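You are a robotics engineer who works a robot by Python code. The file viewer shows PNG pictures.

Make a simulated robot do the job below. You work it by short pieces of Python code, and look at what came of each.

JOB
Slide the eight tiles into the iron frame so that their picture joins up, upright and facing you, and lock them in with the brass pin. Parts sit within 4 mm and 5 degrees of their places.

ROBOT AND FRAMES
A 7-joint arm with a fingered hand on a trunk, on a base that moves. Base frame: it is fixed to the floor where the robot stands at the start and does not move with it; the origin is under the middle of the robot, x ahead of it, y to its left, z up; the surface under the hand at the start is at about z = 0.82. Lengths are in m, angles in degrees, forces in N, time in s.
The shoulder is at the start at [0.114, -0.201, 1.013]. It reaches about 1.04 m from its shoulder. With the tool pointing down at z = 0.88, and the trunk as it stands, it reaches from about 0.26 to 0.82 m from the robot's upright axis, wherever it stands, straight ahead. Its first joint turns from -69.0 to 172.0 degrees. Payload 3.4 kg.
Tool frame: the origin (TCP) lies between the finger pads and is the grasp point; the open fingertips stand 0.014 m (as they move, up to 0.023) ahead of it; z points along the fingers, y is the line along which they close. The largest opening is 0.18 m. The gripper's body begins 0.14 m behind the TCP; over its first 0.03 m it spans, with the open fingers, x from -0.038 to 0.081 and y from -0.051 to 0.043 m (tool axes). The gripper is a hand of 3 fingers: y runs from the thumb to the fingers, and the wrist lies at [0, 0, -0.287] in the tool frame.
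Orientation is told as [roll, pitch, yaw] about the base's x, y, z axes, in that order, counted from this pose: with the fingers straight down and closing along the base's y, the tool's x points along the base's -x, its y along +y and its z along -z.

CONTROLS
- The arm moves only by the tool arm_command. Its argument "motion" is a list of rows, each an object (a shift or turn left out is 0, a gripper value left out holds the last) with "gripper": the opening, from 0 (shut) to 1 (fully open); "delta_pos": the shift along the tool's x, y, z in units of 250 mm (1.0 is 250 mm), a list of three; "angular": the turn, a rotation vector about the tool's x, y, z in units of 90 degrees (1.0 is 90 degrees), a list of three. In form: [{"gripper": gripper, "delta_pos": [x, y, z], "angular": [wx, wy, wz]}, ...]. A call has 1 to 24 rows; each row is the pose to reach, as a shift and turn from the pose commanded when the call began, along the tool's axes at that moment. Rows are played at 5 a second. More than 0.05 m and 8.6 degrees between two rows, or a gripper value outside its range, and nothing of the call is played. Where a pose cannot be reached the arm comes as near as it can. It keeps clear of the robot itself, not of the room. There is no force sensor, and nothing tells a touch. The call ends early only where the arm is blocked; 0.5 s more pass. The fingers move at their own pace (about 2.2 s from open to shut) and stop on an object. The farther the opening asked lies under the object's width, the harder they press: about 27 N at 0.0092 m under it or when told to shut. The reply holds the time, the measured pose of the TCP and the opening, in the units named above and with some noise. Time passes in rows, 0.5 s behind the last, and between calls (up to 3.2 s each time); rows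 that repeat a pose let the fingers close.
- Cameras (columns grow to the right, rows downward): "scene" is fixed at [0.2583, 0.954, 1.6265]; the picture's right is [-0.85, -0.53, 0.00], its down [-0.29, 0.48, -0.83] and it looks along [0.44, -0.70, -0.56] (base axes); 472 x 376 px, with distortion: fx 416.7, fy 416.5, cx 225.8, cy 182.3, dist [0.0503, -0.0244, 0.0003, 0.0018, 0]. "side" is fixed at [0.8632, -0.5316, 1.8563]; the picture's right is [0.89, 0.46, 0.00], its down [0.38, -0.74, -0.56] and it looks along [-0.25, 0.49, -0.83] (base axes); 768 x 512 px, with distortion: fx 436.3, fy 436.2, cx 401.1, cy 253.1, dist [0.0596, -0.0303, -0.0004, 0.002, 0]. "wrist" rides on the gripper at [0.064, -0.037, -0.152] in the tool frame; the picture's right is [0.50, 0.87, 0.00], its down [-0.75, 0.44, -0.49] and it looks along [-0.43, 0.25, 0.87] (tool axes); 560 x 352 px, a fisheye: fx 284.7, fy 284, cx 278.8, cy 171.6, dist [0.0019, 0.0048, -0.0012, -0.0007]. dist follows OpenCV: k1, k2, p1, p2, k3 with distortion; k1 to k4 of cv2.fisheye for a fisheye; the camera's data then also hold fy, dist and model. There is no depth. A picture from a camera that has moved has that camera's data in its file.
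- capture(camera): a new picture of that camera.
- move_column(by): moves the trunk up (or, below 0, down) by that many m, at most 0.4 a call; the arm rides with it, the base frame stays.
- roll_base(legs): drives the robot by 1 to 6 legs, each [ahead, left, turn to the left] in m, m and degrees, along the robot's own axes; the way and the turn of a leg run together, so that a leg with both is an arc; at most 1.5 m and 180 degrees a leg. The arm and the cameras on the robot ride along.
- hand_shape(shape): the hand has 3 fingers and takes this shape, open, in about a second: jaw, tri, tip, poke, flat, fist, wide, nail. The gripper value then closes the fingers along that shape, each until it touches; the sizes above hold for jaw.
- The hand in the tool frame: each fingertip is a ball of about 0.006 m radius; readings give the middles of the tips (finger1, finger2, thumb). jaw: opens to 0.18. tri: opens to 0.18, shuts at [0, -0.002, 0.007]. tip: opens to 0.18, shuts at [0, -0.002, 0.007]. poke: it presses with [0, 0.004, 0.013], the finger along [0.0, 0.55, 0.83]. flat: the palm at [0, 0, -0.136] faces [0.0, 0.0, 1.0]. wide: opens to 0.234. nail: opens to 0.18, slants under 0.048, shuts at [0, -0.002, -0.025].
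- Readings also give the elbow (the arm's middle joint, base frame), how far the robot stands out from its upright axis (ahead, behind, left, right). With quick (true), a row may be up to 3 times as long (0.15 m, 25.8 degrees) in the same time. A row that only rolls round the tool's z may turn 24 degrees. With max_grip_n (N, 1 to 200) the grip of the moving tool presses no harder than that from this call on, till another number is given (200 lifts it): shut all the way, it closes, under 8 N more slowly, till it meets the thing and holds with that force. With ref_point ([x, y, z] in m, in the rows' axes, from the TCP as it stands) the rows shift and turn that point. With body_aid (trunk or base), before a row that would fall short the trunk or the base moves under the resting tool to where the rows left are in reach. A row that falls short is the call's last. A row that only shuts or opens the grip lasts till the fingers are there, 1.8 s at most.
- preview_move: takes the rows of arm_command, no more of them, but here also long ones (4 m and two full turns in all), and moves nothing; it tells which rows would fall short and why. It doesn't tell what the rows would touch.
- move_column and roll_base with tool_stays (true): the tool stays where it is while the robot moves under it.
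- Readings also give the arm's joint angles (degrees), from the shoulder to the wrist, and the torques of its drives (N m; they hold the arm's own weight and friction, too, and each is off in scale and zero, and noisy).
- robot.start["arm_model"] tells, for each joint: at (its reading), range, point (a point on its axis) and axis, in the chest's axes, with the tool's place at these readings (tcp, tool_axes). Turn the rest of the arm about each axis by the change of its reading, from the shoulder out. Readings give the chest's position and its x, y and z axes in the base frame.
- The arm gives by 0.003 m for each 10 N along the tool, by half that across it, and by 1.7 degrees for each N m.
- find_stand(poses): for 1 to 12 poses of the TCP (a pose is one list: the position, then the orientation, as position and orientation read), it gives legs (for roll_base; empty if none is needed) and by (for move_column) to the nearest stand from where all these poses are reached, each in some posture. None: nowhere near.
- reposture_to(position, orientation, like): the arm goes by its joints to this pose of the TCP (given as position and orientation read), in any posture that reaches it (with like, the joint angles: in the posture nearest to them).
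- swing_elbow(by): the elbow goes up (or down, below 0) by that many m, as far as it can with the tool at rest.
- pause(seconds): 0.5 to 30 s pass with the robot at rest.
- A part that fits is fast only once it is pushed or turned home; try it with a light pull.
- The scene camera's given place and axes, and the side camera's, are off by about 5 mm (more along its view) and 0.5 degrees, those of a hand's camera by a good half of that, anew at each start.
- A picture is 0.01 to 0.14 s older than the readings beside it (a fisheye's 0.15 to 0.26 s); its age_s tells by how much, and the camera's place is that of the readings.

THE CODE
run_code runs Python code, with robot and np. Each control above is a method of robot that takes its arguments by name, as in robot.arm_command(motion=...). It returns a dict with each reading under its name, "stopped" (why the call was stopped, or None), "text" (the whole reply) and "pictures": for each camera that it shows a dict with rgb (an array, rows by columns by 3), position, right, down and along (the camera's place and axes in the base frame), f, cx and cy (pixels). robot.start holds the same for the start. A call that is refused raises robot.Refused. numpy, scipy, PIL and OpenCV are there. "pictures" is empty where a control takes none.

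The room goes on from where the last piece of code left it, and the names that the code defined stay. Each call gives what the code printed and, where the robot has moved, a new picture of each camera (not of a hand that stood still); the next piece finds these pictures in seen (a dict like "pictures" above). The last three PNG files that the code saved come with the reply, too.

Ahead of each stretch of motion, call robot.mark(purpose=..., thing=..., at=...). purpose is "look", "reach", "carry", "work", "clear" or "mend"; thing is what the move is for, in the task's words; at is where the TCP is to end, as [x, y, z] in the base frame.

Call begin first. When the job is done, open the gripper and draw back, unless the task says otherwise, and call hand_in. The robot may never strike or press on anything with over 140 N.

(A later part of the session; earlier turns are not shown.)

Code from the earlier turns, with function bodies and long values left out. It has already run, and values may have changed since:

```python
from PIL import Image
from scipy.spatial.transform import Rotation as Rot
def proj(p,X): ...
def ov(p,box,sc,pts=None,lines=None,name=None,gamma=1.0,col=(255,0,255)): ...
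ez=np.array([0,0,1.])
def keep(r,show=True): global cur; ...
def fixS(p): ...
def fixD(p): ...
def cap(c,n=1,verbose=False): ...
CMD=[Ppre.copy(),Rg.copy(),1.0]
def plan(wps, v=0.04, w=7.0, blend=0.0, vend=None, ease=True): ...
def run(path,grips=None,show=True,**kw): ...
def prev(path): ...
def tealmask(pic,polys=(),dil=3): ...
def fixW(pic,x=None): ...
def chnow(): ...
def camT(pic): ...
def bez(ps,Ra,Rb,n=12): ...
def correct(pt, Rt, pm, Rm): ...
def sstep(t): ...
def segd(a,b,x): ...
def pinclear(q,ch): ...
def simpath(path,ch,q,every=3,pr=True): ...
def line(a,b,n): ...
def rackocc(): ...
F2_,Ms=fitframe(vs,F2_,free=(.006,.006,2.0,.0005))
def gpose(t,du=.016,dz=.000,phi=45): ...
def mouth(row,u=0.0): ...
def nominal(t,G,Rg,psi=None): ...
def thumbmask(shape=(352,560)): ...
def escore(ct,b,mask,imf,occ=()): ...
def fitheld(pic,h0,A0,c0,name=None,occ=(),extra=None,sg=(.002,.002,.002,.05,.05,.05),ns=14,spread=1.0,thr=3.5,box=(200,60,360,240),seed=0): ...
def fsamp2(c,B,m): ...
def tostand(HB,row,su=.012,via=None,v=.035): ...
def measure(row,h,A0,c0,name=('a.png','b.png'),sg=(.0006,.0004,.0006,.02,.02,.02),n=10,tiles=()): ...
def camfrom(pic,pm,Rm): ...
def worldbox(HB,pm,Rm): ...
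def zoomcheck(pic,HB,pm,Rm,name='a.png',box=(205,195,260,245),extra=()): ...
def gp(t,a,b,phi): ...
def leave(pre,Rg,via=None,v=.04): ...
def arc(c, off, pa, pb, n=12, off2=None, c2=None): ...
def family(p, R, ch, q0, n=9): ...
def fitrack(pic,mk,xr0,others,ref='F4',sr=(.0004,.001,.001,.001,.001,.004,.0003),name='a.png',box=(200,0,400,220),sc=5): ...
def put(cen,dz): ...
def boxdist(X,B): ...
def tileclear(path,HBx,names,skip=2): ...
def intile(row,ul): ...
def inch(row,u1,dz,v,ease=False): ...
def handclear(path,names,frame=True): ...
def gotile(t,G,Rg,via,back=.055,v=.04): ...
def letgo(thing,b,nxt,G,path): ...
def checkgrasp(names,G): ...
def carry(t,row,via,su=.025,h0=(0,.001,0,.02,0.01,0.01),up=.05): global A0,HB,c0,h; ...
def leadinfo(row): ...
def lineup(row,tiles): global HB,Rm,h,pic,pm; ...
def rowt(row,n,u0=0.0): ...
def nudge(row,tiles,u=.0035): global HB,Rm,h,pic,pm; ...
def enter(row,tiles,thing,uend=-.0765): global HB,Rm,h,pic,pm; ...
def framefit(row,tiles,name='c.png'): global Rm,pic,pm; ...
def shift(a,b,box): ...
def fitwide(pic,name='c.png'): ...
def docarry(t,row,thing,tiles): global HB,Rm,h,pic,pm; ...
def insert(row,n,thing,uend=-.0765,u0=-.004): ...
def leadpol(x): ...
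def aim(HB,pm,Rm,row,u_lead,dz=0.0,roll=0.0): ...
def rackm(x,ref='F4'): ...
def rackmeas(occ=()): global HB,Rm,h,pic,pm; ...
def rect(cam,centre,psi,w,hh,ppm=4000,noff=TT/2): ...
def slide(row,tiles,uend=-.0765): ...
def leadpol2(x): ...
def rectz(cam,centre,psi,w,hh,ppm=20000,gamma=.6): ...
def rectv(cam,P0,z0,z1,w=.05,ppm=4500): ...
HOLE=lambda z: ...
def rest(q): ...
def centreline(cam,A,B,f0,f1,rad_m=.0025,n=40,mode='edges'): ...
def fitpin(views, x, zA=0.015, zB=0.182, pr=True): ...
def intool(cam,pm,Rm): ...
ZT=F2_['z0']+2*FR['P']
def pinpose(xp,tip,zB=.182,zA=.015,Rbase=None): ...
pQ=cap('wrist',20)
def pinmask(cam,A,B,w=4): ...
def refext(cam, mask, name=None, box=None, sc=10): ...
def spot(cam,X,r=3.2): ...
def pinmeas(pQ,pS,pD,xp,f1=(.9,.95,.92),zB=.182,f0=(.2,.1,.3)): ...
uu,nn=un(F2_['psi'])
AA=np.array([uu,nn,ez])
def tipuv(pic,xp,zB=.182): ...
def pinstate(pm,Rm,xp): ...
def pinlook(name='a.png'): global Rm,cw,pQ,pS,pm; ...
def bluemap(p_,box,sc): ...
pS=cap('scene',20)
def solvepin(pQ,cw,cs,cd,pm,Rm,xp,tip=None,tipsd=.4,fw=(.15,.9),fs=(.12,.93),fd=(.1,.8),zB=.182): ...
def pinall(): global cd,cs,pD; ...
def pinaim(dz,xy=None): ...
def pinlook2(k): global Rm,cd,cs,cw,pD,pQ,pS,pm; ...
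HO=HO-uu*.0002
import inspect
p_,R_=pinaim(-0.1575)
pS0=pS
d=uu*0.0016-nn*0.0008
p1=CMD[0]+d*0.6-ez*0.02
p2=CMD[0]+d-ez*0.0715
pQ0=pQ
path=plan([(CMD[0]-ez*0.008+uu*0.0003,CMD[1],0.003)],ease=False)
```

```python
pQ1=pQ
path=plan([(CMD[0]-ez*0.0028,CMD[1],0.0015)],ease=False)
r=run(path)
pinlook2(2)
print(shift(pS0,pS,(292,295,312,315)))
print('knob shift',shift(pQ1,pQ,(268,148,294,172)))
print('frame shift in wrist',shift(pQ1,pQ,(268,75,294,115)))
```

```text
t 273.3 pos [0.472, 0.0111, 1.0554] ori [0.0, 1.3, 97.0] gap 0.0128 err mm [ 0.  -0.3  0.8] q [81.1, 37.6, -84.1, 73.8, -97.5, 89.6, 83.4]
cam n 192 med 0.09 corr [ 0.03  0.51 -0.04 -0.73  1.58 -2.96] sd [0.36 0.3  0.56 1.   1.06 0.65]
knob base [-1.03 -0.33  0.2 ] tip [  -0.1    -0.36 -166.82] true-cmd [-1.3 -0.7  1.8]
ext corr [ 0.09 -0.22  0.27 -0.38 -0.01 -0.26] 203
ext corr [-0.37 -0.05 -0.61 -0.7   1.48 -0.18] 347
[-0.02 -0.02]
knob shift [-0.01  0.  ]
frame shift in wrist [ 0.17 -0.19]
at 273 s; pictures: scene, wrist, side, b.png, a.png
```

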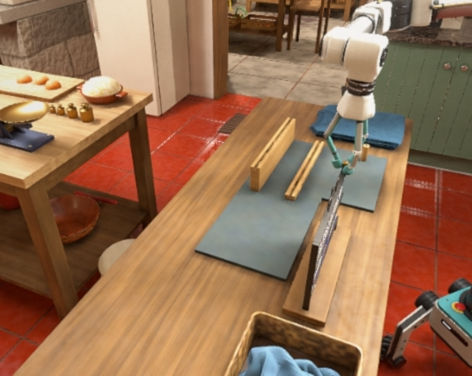

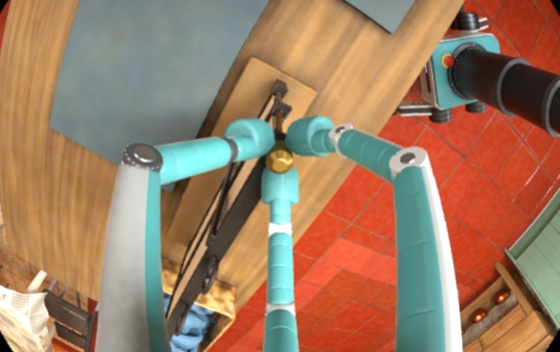

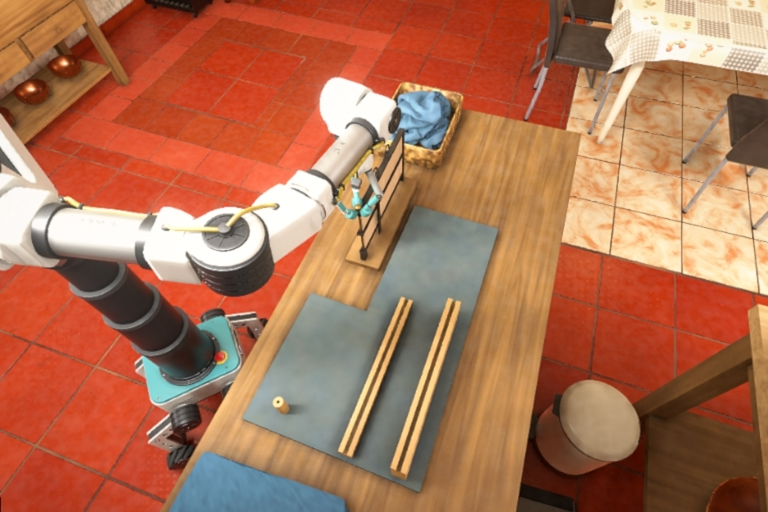

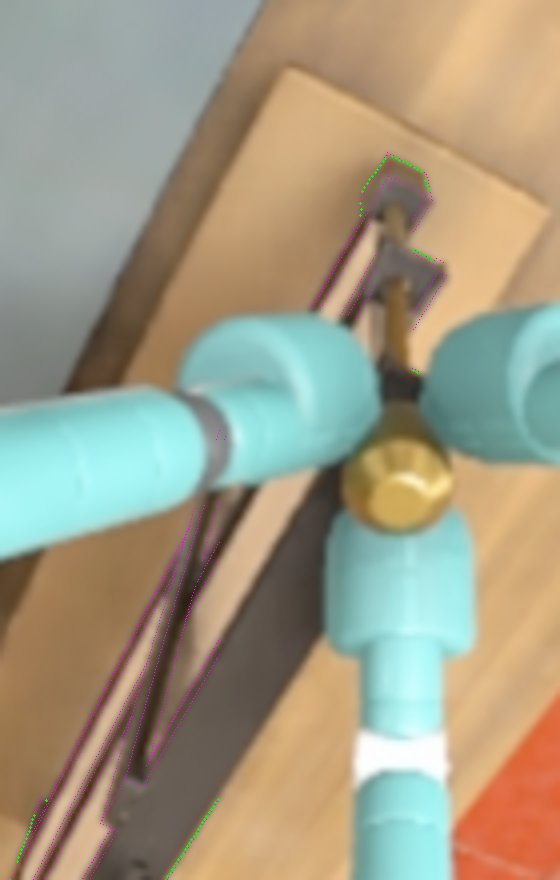

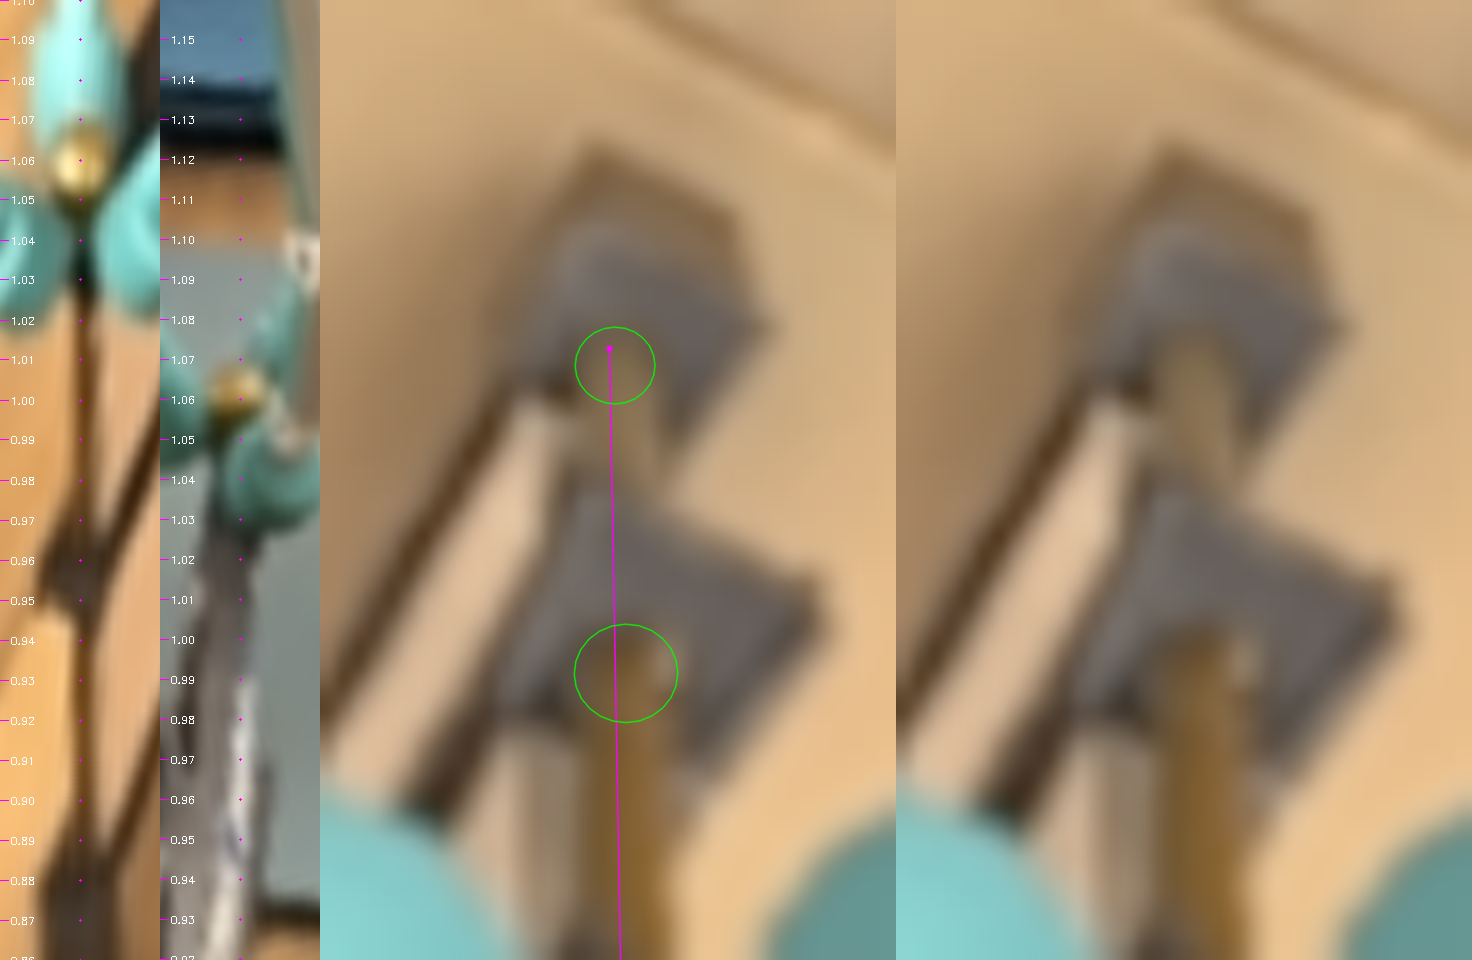

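```python
H0=HOLE(0)
def backpath(tilt,yaw,un_,nn_,z,n=14):
    R1=Rot.from_rotvec(ez*np.radians(yaw)).as_matrix()@Rot.from_rotvec(CMD[1][:,0]*np.radians(tilt)).as_matrix()@CMD[1]
    p0=CMD[0]; pe=H0+uu*un_+nn*nn_+ez*z
    a=[(p0+ez*d,CMD[1]) for d in (0.001,0.004,0.012,0.026,0.044)]
    b=bez([a[-1][0],a[-1][0]+ez*0.05,pe+ez*(1.15-z)-nn*0.06,pe],CMD[1],R1,n=40)
    # ease out
    ts=np.cumsum([1]*(n-2)+[.7,.3]); ts=ts/ts[-1]
    b=[b[int(round(t*40))-1] for t in ts]
    return a+b
C=H0-uu*0.165+ez*0.96
for tilt,yaw,un_,nn_,z in [(50,0,-0.05,0.15,1.07),(45,-20,-0.05,0.15,1.07),(45,20,-0.05,0.15,1.07),(35,35,-0.08,0.16,1.04),(35,-35,-0.08,0.16,1.04)]:
    path=backpath(tilt,yaw,un_,nn_,z,n=11)
    p,R=path[-1]; cp=p+R@np.array([.064,-.037,-.152]); al=R@np.array([-.43,.25,.87]); d=C-cp
    q,inf=simpath(path,chnow(),cur['joint angles'],pr=False)
    print(tilt,yaw,'z axis',np.round(AA@R[:,2],2),'dist %.2f inc %.2f offaxis %.0f'%(np.linalg.norm(d),-(d@nn)/np.linalg.norm(d),np.degrees(np.arccos(al@d/np.linalg.norm(d)/np.linalg.norm(al)))),np.round(q),inf)
```

```text
50 0 z axis [ 0.02 -0.77 -0.64] dist 0.38 inc 0.64 offaxis 11 [  87.    6. -103.   93. -129.  113.  132.] (2, np.float64(0.264), 89)
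45 -20 z axis [ 0.26 -0.66 -0.7 ] dist 0.38 inc 0.66 offaxis 13 [  86.    2. -100.   77. -119.  115.  138.] (0, np.float64(0.264), 89)
45 20 z axis [-0.23 -0.67 -0.7 ] dist 0.38 inc 0.55 offaxis 18 [  87.   16. -101.  108. -135.  103.  118.] (12, np.float64(0.264), 89)
35 35 z axis [-0.31 -0.49 -0.82] dist 0.33 inc 0.52 offaxis 31 [  84.   22.  -98.  106. -133.   89.  100.] (22, np.float64(0.264), 89)
35 -35 z axis [ 0.35 -0.46 -0.82] dist 0.35 inc 0.70 offaxis 19 [  83.   -1.  -97.   60. -113.  110.  142.] (5, np.float64(0.264), 89)
at 273 s; pictures: none, as the robot has not moved
```

```python
for tilt,yaw,un_,nn_,z in [(40,15,-0.08,0.16,1.05),(40,10,-0.08,0.16,1.05),(38,15,-0.09,0.17,1.05),(35,15,-0.09,0.16,1.04),(35,5,-0.09,0.16,1.04)]:
    path=backpath(tilt,yaw,un_,nn_,z,n=11)
    p,R=path[-1]; cp=p+R@np.array([.064,-.037,-.152]); al=R@np.array([-.43,.25,.87]); d=C-cp
    q,inf=simpath(path,chnow(),cur['joint angles'],pr=False)
    print(tilt,yaw,'z axis',np.round(AA@R[:,2],2),'dist %.2f inc %.2f offaxis %.0f'%(np.linalg.norm(d),-(d@nn)/np.linalg.norm(d),np.degrees(np.arccos(al@d/np.linalg.norm(d)/np.linalg.norm(al)))),np.round(q),inf)
path=backpath(40,15,-0.08,0.16,1.05,n=11)
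gr=[0.19,0.22,0.3,0.4,0.5,0.6,0.7,0.8,0.9]+[1.0]*7
for (p,R),g in zip(path,gr):
    tips=np.array([[.006+.077*g,.003+.045*g,.016],[-.006-.077*g,.003+.045*g,.016],[0,-.006-.09*g,.016]])
    print(np.round(AA@(p-H0),3),g,[tuple(np.round(AA@(p+R@t-H0)*1000).astype(int).tolist()) for t in tips])
prev(path)
```

```text
40 15 z axis [-0.15 -0.63 -0.76] dist 0.35 inc 0.60 offaxis 23 [  86.   12. -100.   97. -130.  100.  118.] (15, np.float64(0.264), 89)
40 10 z axis [-0.09 -0.64 -0.76] dist 0.35 inc 0.62 offaxis 21 [  86.   10. -100.   94. -128.  102.  121.] (13, np.float64(0.264), 89)
38 15 z axis [-0.14 -0.6  -0.78] dist 0.35 inc 0.62 offaxis 25 [  86.   11.  -99.   95. -128.   99.  117.] (16, np.float64(0.264), 89)
35 15 z axis [-0.13 -0.56 -0.82] dist 0.34 inc 0.59 offaxis 26 [  85.   13.  -98.   93. -127.   97.  114.] (18, np.float64(0.264), 89)
35 5 z axis [-0.03 -0.58 -0.82] dist 0.34 inc 0.62 offaxis 24 [  85.    9.  -98.   87. -124.  100.  121.] (15, np.float64(0.264), 89)
[ 0.002 -0.001  1.056] 0.19 [(23, 11, 1040), (-18, 11, 1039), (2, -24, 1040)]
[ 0.002 -0.001  1.059] 0.22 [(25, 12, 1043), (-21, 12, 1042), (2, -26, 1043)]
[ 0.002 -0.001  1.067] 0.3 [(31, 16, 1051), (-27, 16, 1050), (2, -34, 1051)]
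[ 0.002 -0.001  1.081] 0.4 [(39, 21, 1065), (-35, 20, 1064), (3, -43, 1065)]
[ 0.002 -0.001  1.099] 0.5 [(47, 25, 1083), (-42, 25, 1081), (3, -52, 1083)]
[-0.     0.002  1.112] 0.6 [(53, 30, 1095), (-52, 32, 1093), (-1, -59, 1101)]
[-0.007  0.01   1.122] 0.7 [(55, 39, 1102), (-65, 45, 1101), (-10, -60, 1116)]
[-0.016  0.023  1.129] 0.8 [(54, 53, 1105), (-81, 62, 1105), (-21, -57, 1130)]
[-0.027  0.039  1.132] 0.9 [(52, 68, 1104), (-98, 83, 1104), (-36, -49, 1141)]
[-0.039  0.057  1.131] 1.0 [(48, 86, 1099), (-116, 107, 1099), (-51, -38, 1149)]
[-0.051  0.078  1.125] 1.0 [(36, 102, 1090), (-128, 127, 1090), (-65, -15, 1150)]
[-0.062  0.099  1.114] 1.0 [(26, 118, 1077), (-138, 148, 1077), (-79, 8, 1146)]
[-0.071  0.12   1.098] 1.0 [(17, 135, 1060), (-146, 168, 1059), (-90, 33, 1136)]
[-0.078  0.141  1.077] 1.0 [(10, 150, 1037), (-151, 188, 1035), (-98, 57, 1121)]
[-0.08   0.155  1.057] 1.0 [(8, 161, 1016), (-153, 202, 1013), (-102, 74, 1106)]
[-0.08  0.16  1.05] 1.0 [(8, 164, 1009), (-153, 206, 1005), (-102, 79, 1100)]
preview: every row is in reach
fingertips at the last pose, as now bent (base frame): [[0.308, 0.065, 1.041], [0.299, 0.083, 1.039], [0.316, 0.078, 1.051]]
at 273 s; pictures: scene, wrist, side
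```

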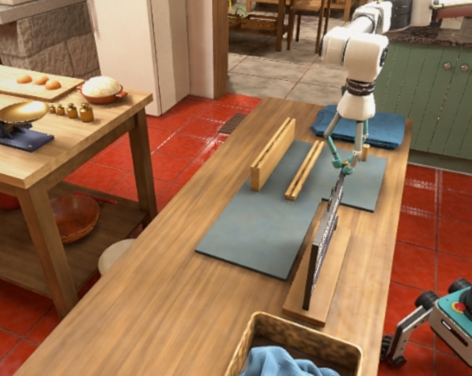

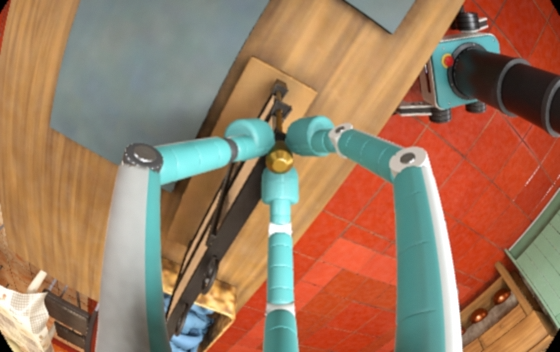

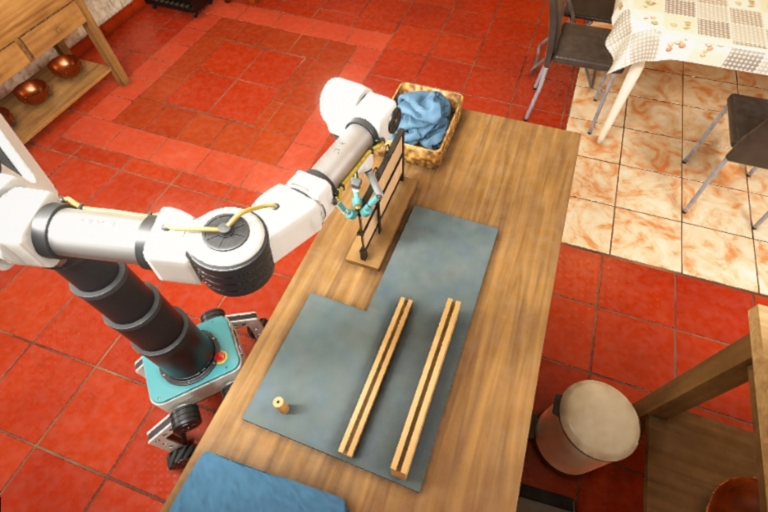

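```python
path=backpath(40,15,-0.08,0.17,1.05,n=11)
path=[(CMD[0]+ez*0.001,CMD[1].copy()),(CMD[0]+ez*0.002,CMD[1].copy())]+path[1:]
gr=[0.16,0.2,0.22,0.3,0.4,0.5,0.6,0.7,0.8,0.9]+[1.0]*7
print(len(path),len(gr))
robot.mark(purpose='clear',thing='brass pin',at=[float(x) for x in path[-1][0]])
r=run(path,gr)
pF=cap('wrist',24); pS=cap('scene',12); pD=cap('side',16)
print(shift(pS0,pS,(292,295,312,315)))
print(r['text'])
```

```text
17 17
t 278.1 pos [0.294, 0.0701, 1.0466] ori [-40.2, 1.1, 112.3] gap 0.1798 err mm [ 1.8 -0.5 -3.4] q [86.1, 10.8, -100.4, 97.8, -129.8, 101.2, 119.6]
[0.22 0.28]
t: 278.1
position: [0.294, 0.0701, 1.0466]
orientation: [-40.2, 1.1, 112.3]
finger_gap: 0.1798
shape: jaw
fingertips: [[0.084, 0.0481, 0.0079], [-0.083, 0.0485, 0.0071], [-0.0009, -0.0972, 0.0072]]
joint angles: [86.1, 10.8, -100.4, 97.8, -129.8, 101.2, 119.6]
joint torques: [19.26, -1.28, 7.52, 0.92, 0.1, 0.22, 0.07]
elbow: [0.402, -0.1875, 1.3733]
joints allow a turn about the tool's z of: [70.0, -300.0]
trunk travel left (down, up): [-0.515, 0.027]
robot x, y, heading: [-0.0268, -0.3766, 54.5]
stands out: [0.629, 0.281, 0.264, 0.306]
chest position: [-0.0251, -0.3741, 1.4045]
chest axes: [[0.5797, 0.8148, -0.0039], [-0.8148, 0.5797, 0.0018], [0.0037, 0.0021, 1.0]]
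at 278 s; pictures: scene, wrist, side
```

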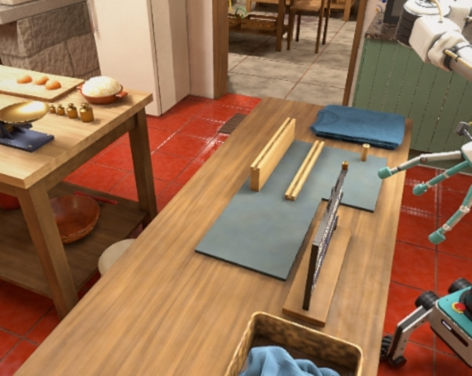

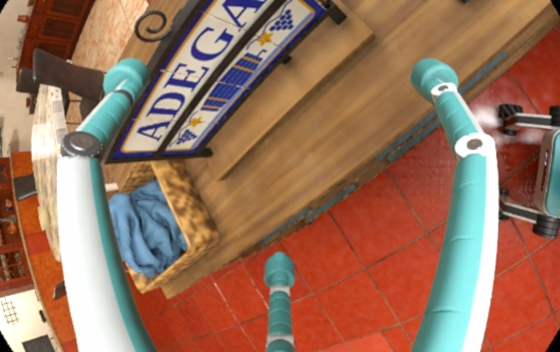

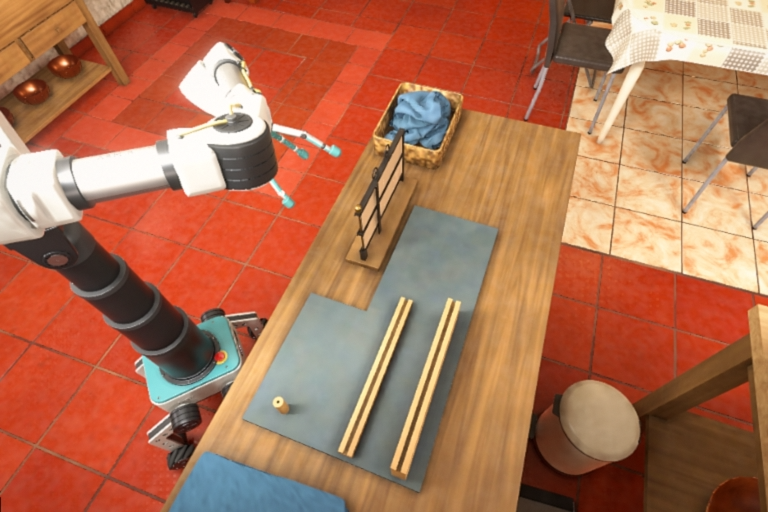

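```python
ct=camT(pF); mk=tealmask(pF,[],3) if False else None
cwF=fixW(pF)
Cc=HOLE(0)-uu*0.152+ez*0.965
I=rect(cwF,Cc,F2_['psi'],0.37,0.26,ppm=3600)
Image.fromarray(I).save('b.png')
cs=refext(fixS(pS),pinmask(fixS(pS),HOLE(1.07),HOLE(.87),3)); cd=refext(fixD(pD),pinmask(fixD(pD),HOLE(1.07),HOLE(.87),3))
Image.fromarray(np.hstack([rectv(cd,HOLE(0),.84,1.10,w=.06,ppm=4000),rectv(cs,HOLE(0),.84,1.10,w=.06,ppm=4000)])).save('a.png')
```

```text
ext corr [ 0.14 -0.28  0.29 -0.35 -0.17 -0.49] 202
ext corr [-0.33  0.06 -0.67 -0.77  1.59 -0.27] 359
at 278 s; pictures: b.png, a.png
```

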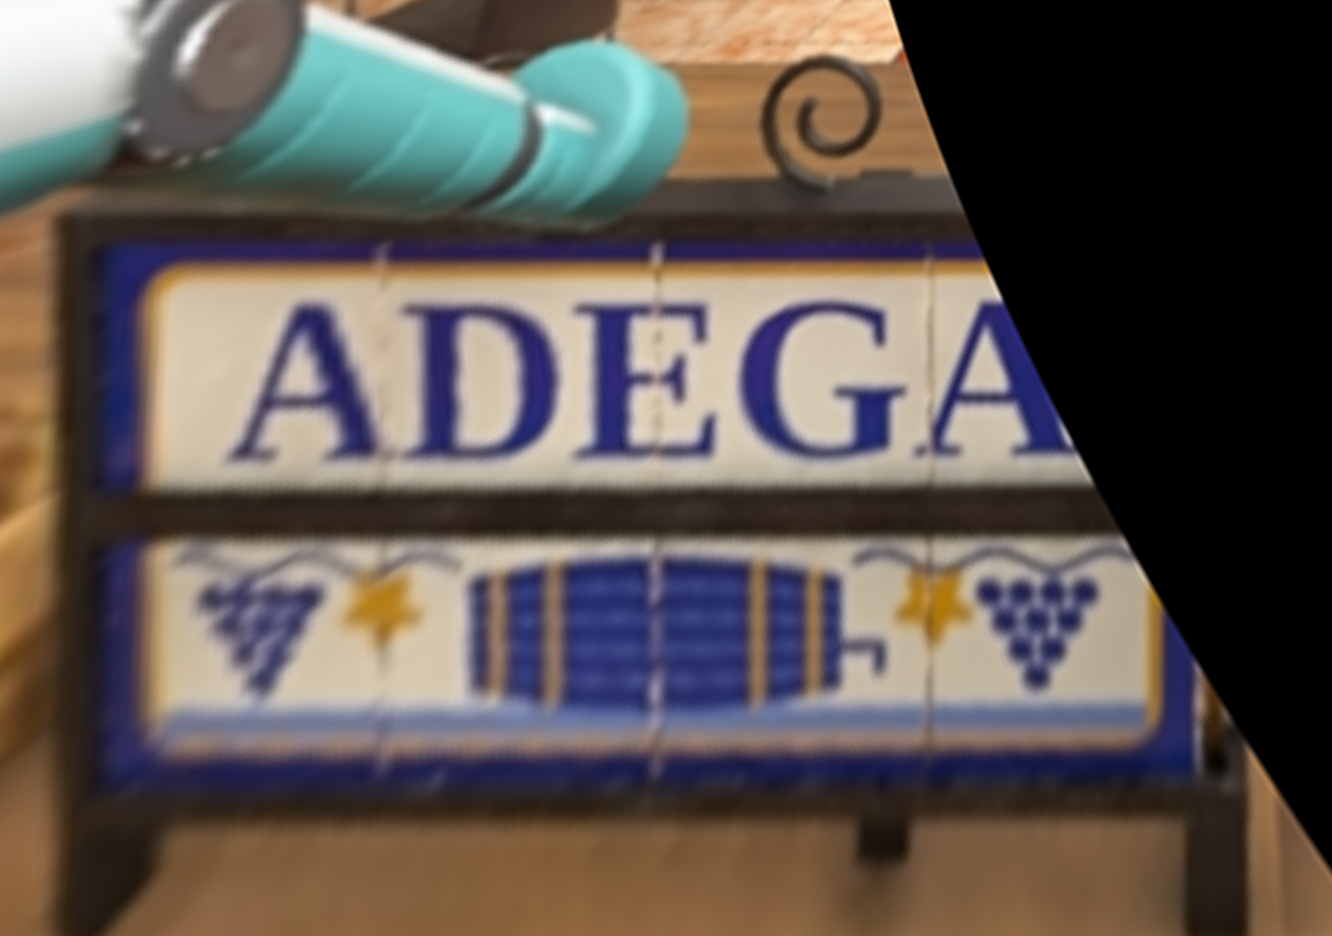

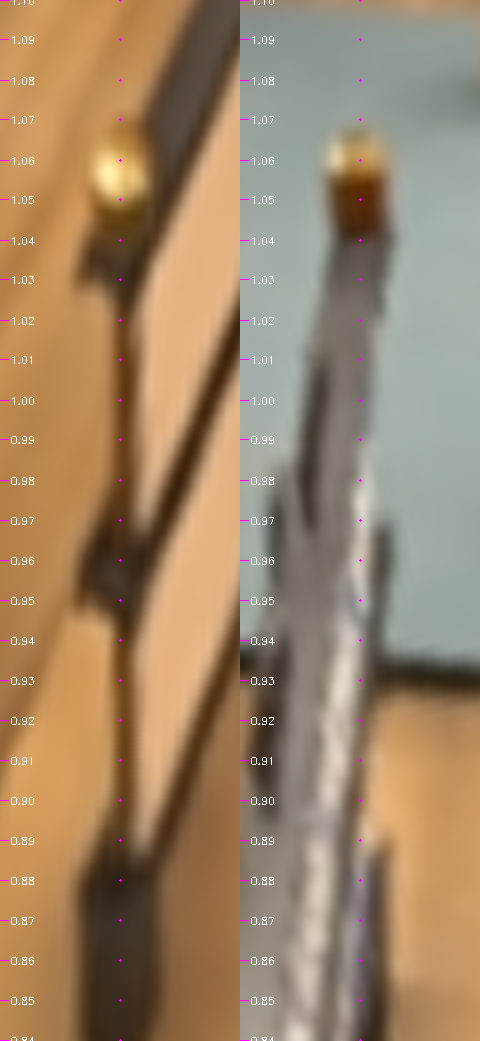

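```python
def ringL(z,r,col):
    ring=np.array([HOLE(z)+HO+r*(uu*np.cos(t)+nn*np.sin(t)) for t in np.linspace(0,6.28,25)]); return [(ring[i],ring[i+1],col) for i in range(24)]
O=HOLE(ZT)+uu*.0093
w=F2_['wo']/2
top=[(O+nn*w,O-nn*w,(0,255,0)),(O+nn*w,O+nn*w-uu*.06,(0,255,0)),(O-nn*w,O-nn*w-uu*.06,(0,255,0))]
ims=[]
for c in (cs,cd):
    x,y=proj(c,HOLE(1.05)[None])[0]; box=(int(x)-12,int(y)-12,int(x)+12,int(y)+14)
    ims+= [ov(c,box,16,gamma=.7),ov(c,box,16,lines=top+ringL(ZT,.0065,(255,0,255))+ringL(ZT+.02,.0065,(0,255,255)),gamma=.7)]
Image.fromarray(np.hstack(ims)).save('a.png')
x,y=proj(cwF,HOLE(.885)[None])[0]; print(x,y)
Image.fromarray(ov(cwF,(int(x)-30,0,int(x)+30,40),16,gamma=.55)).save('b.png')
```

```text
324.76838999194797 4.083607902123958
at 278 s; pictures: a.png, b.png
```

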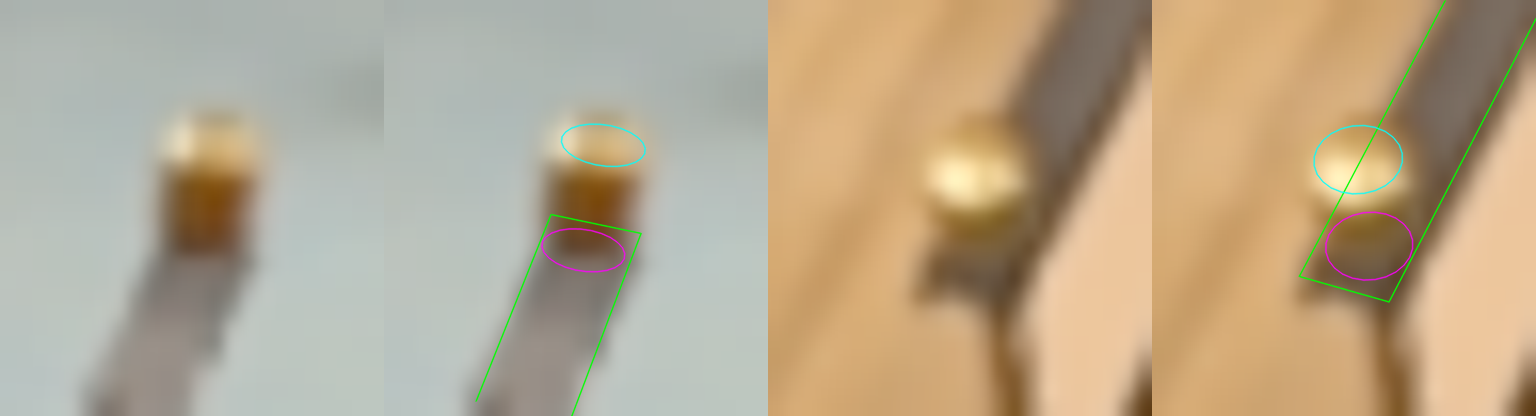

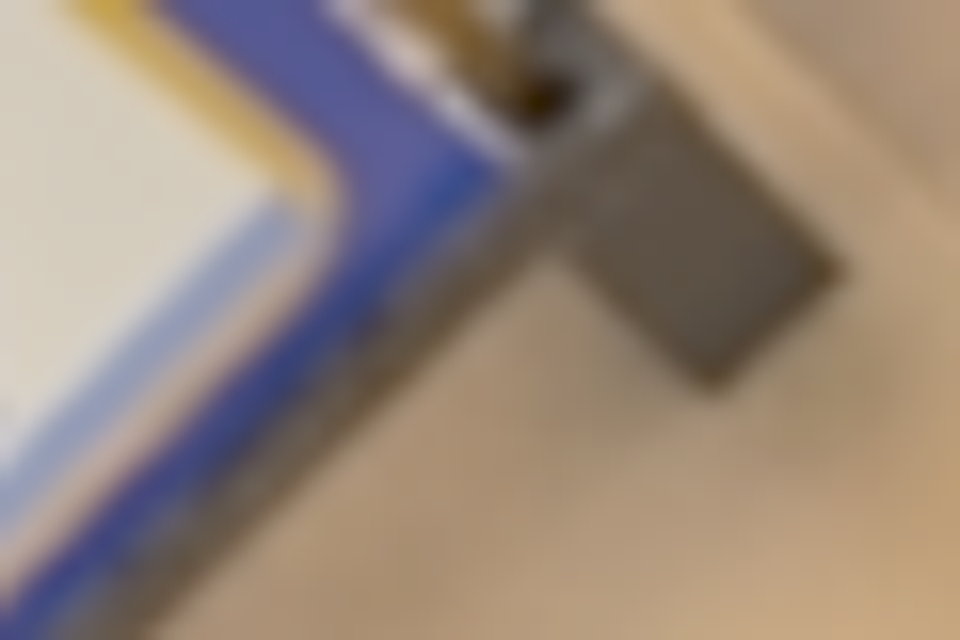

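```python
S0=robot.start['pictures']
a=np.hstack([S0['scene']['rgb'],pS['rgb']]); b=np.hstack([S0['side']['rgb'][40:,140:660],pD['rgb'][40:,140:660]])
Image.fromarray(a).resize((a.shape[1]*3//2,a.shape[0]*3//2),Image.BICUBIC).save('a.png')
Image.fromarray(b).resize((b.shape[1]*3//2,b.shape[0]*3//2),Image.BICUBIC).save('b.png')
```

```text
at 278 s; pictures: a.png, b.png
```

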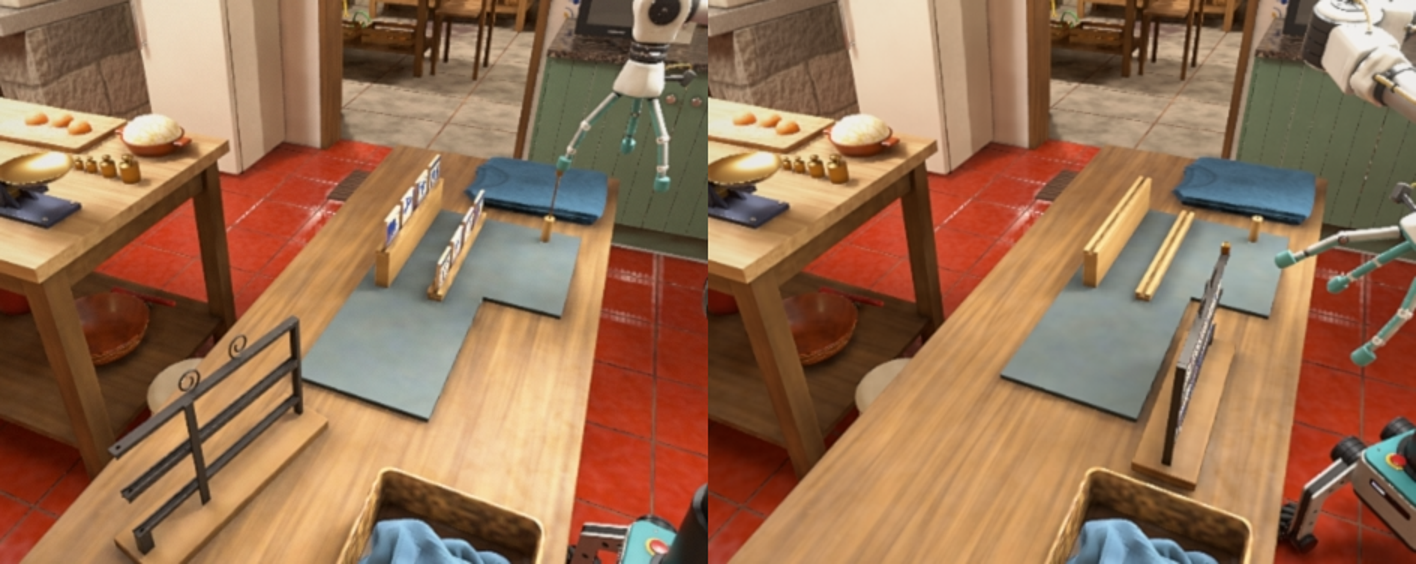

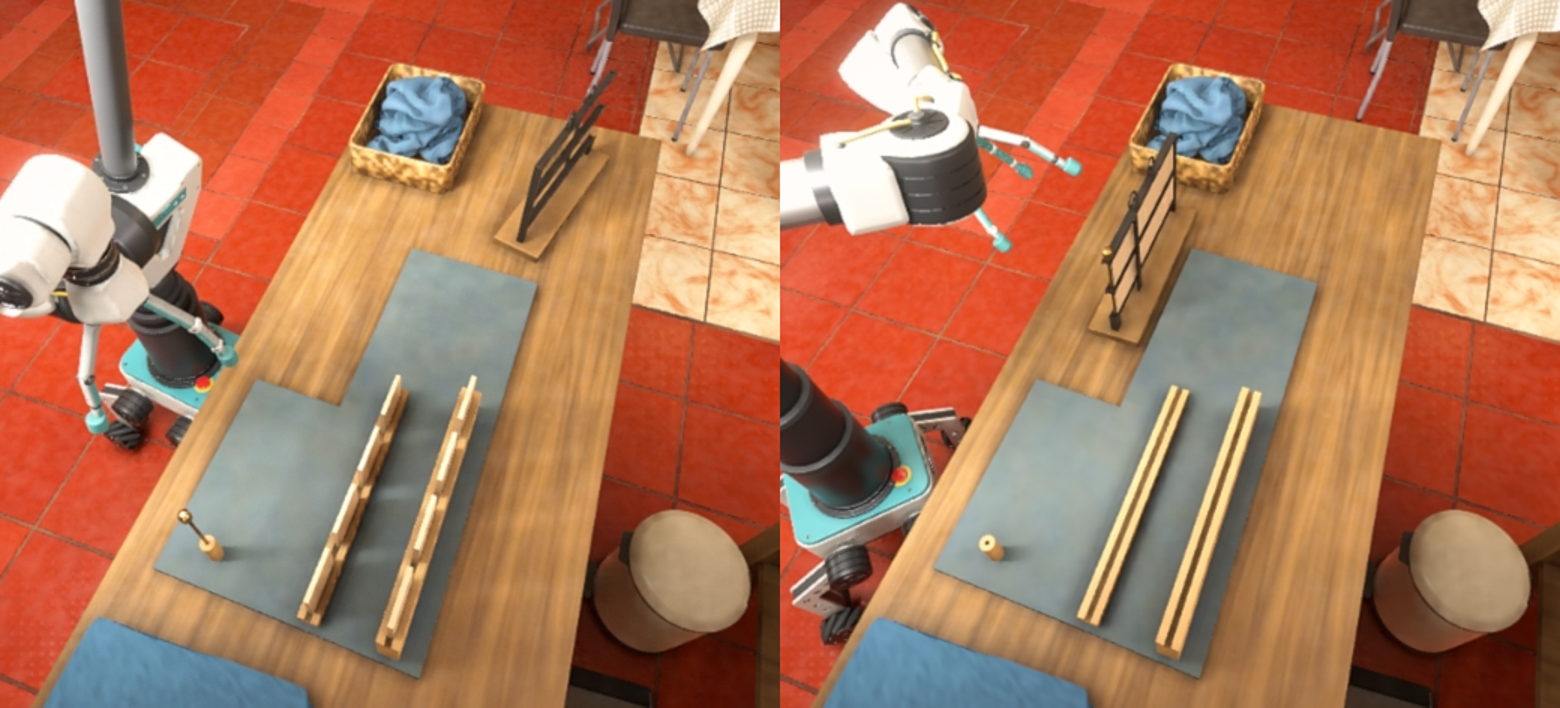

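Request:
hand_in()

```text
Handed in.
```

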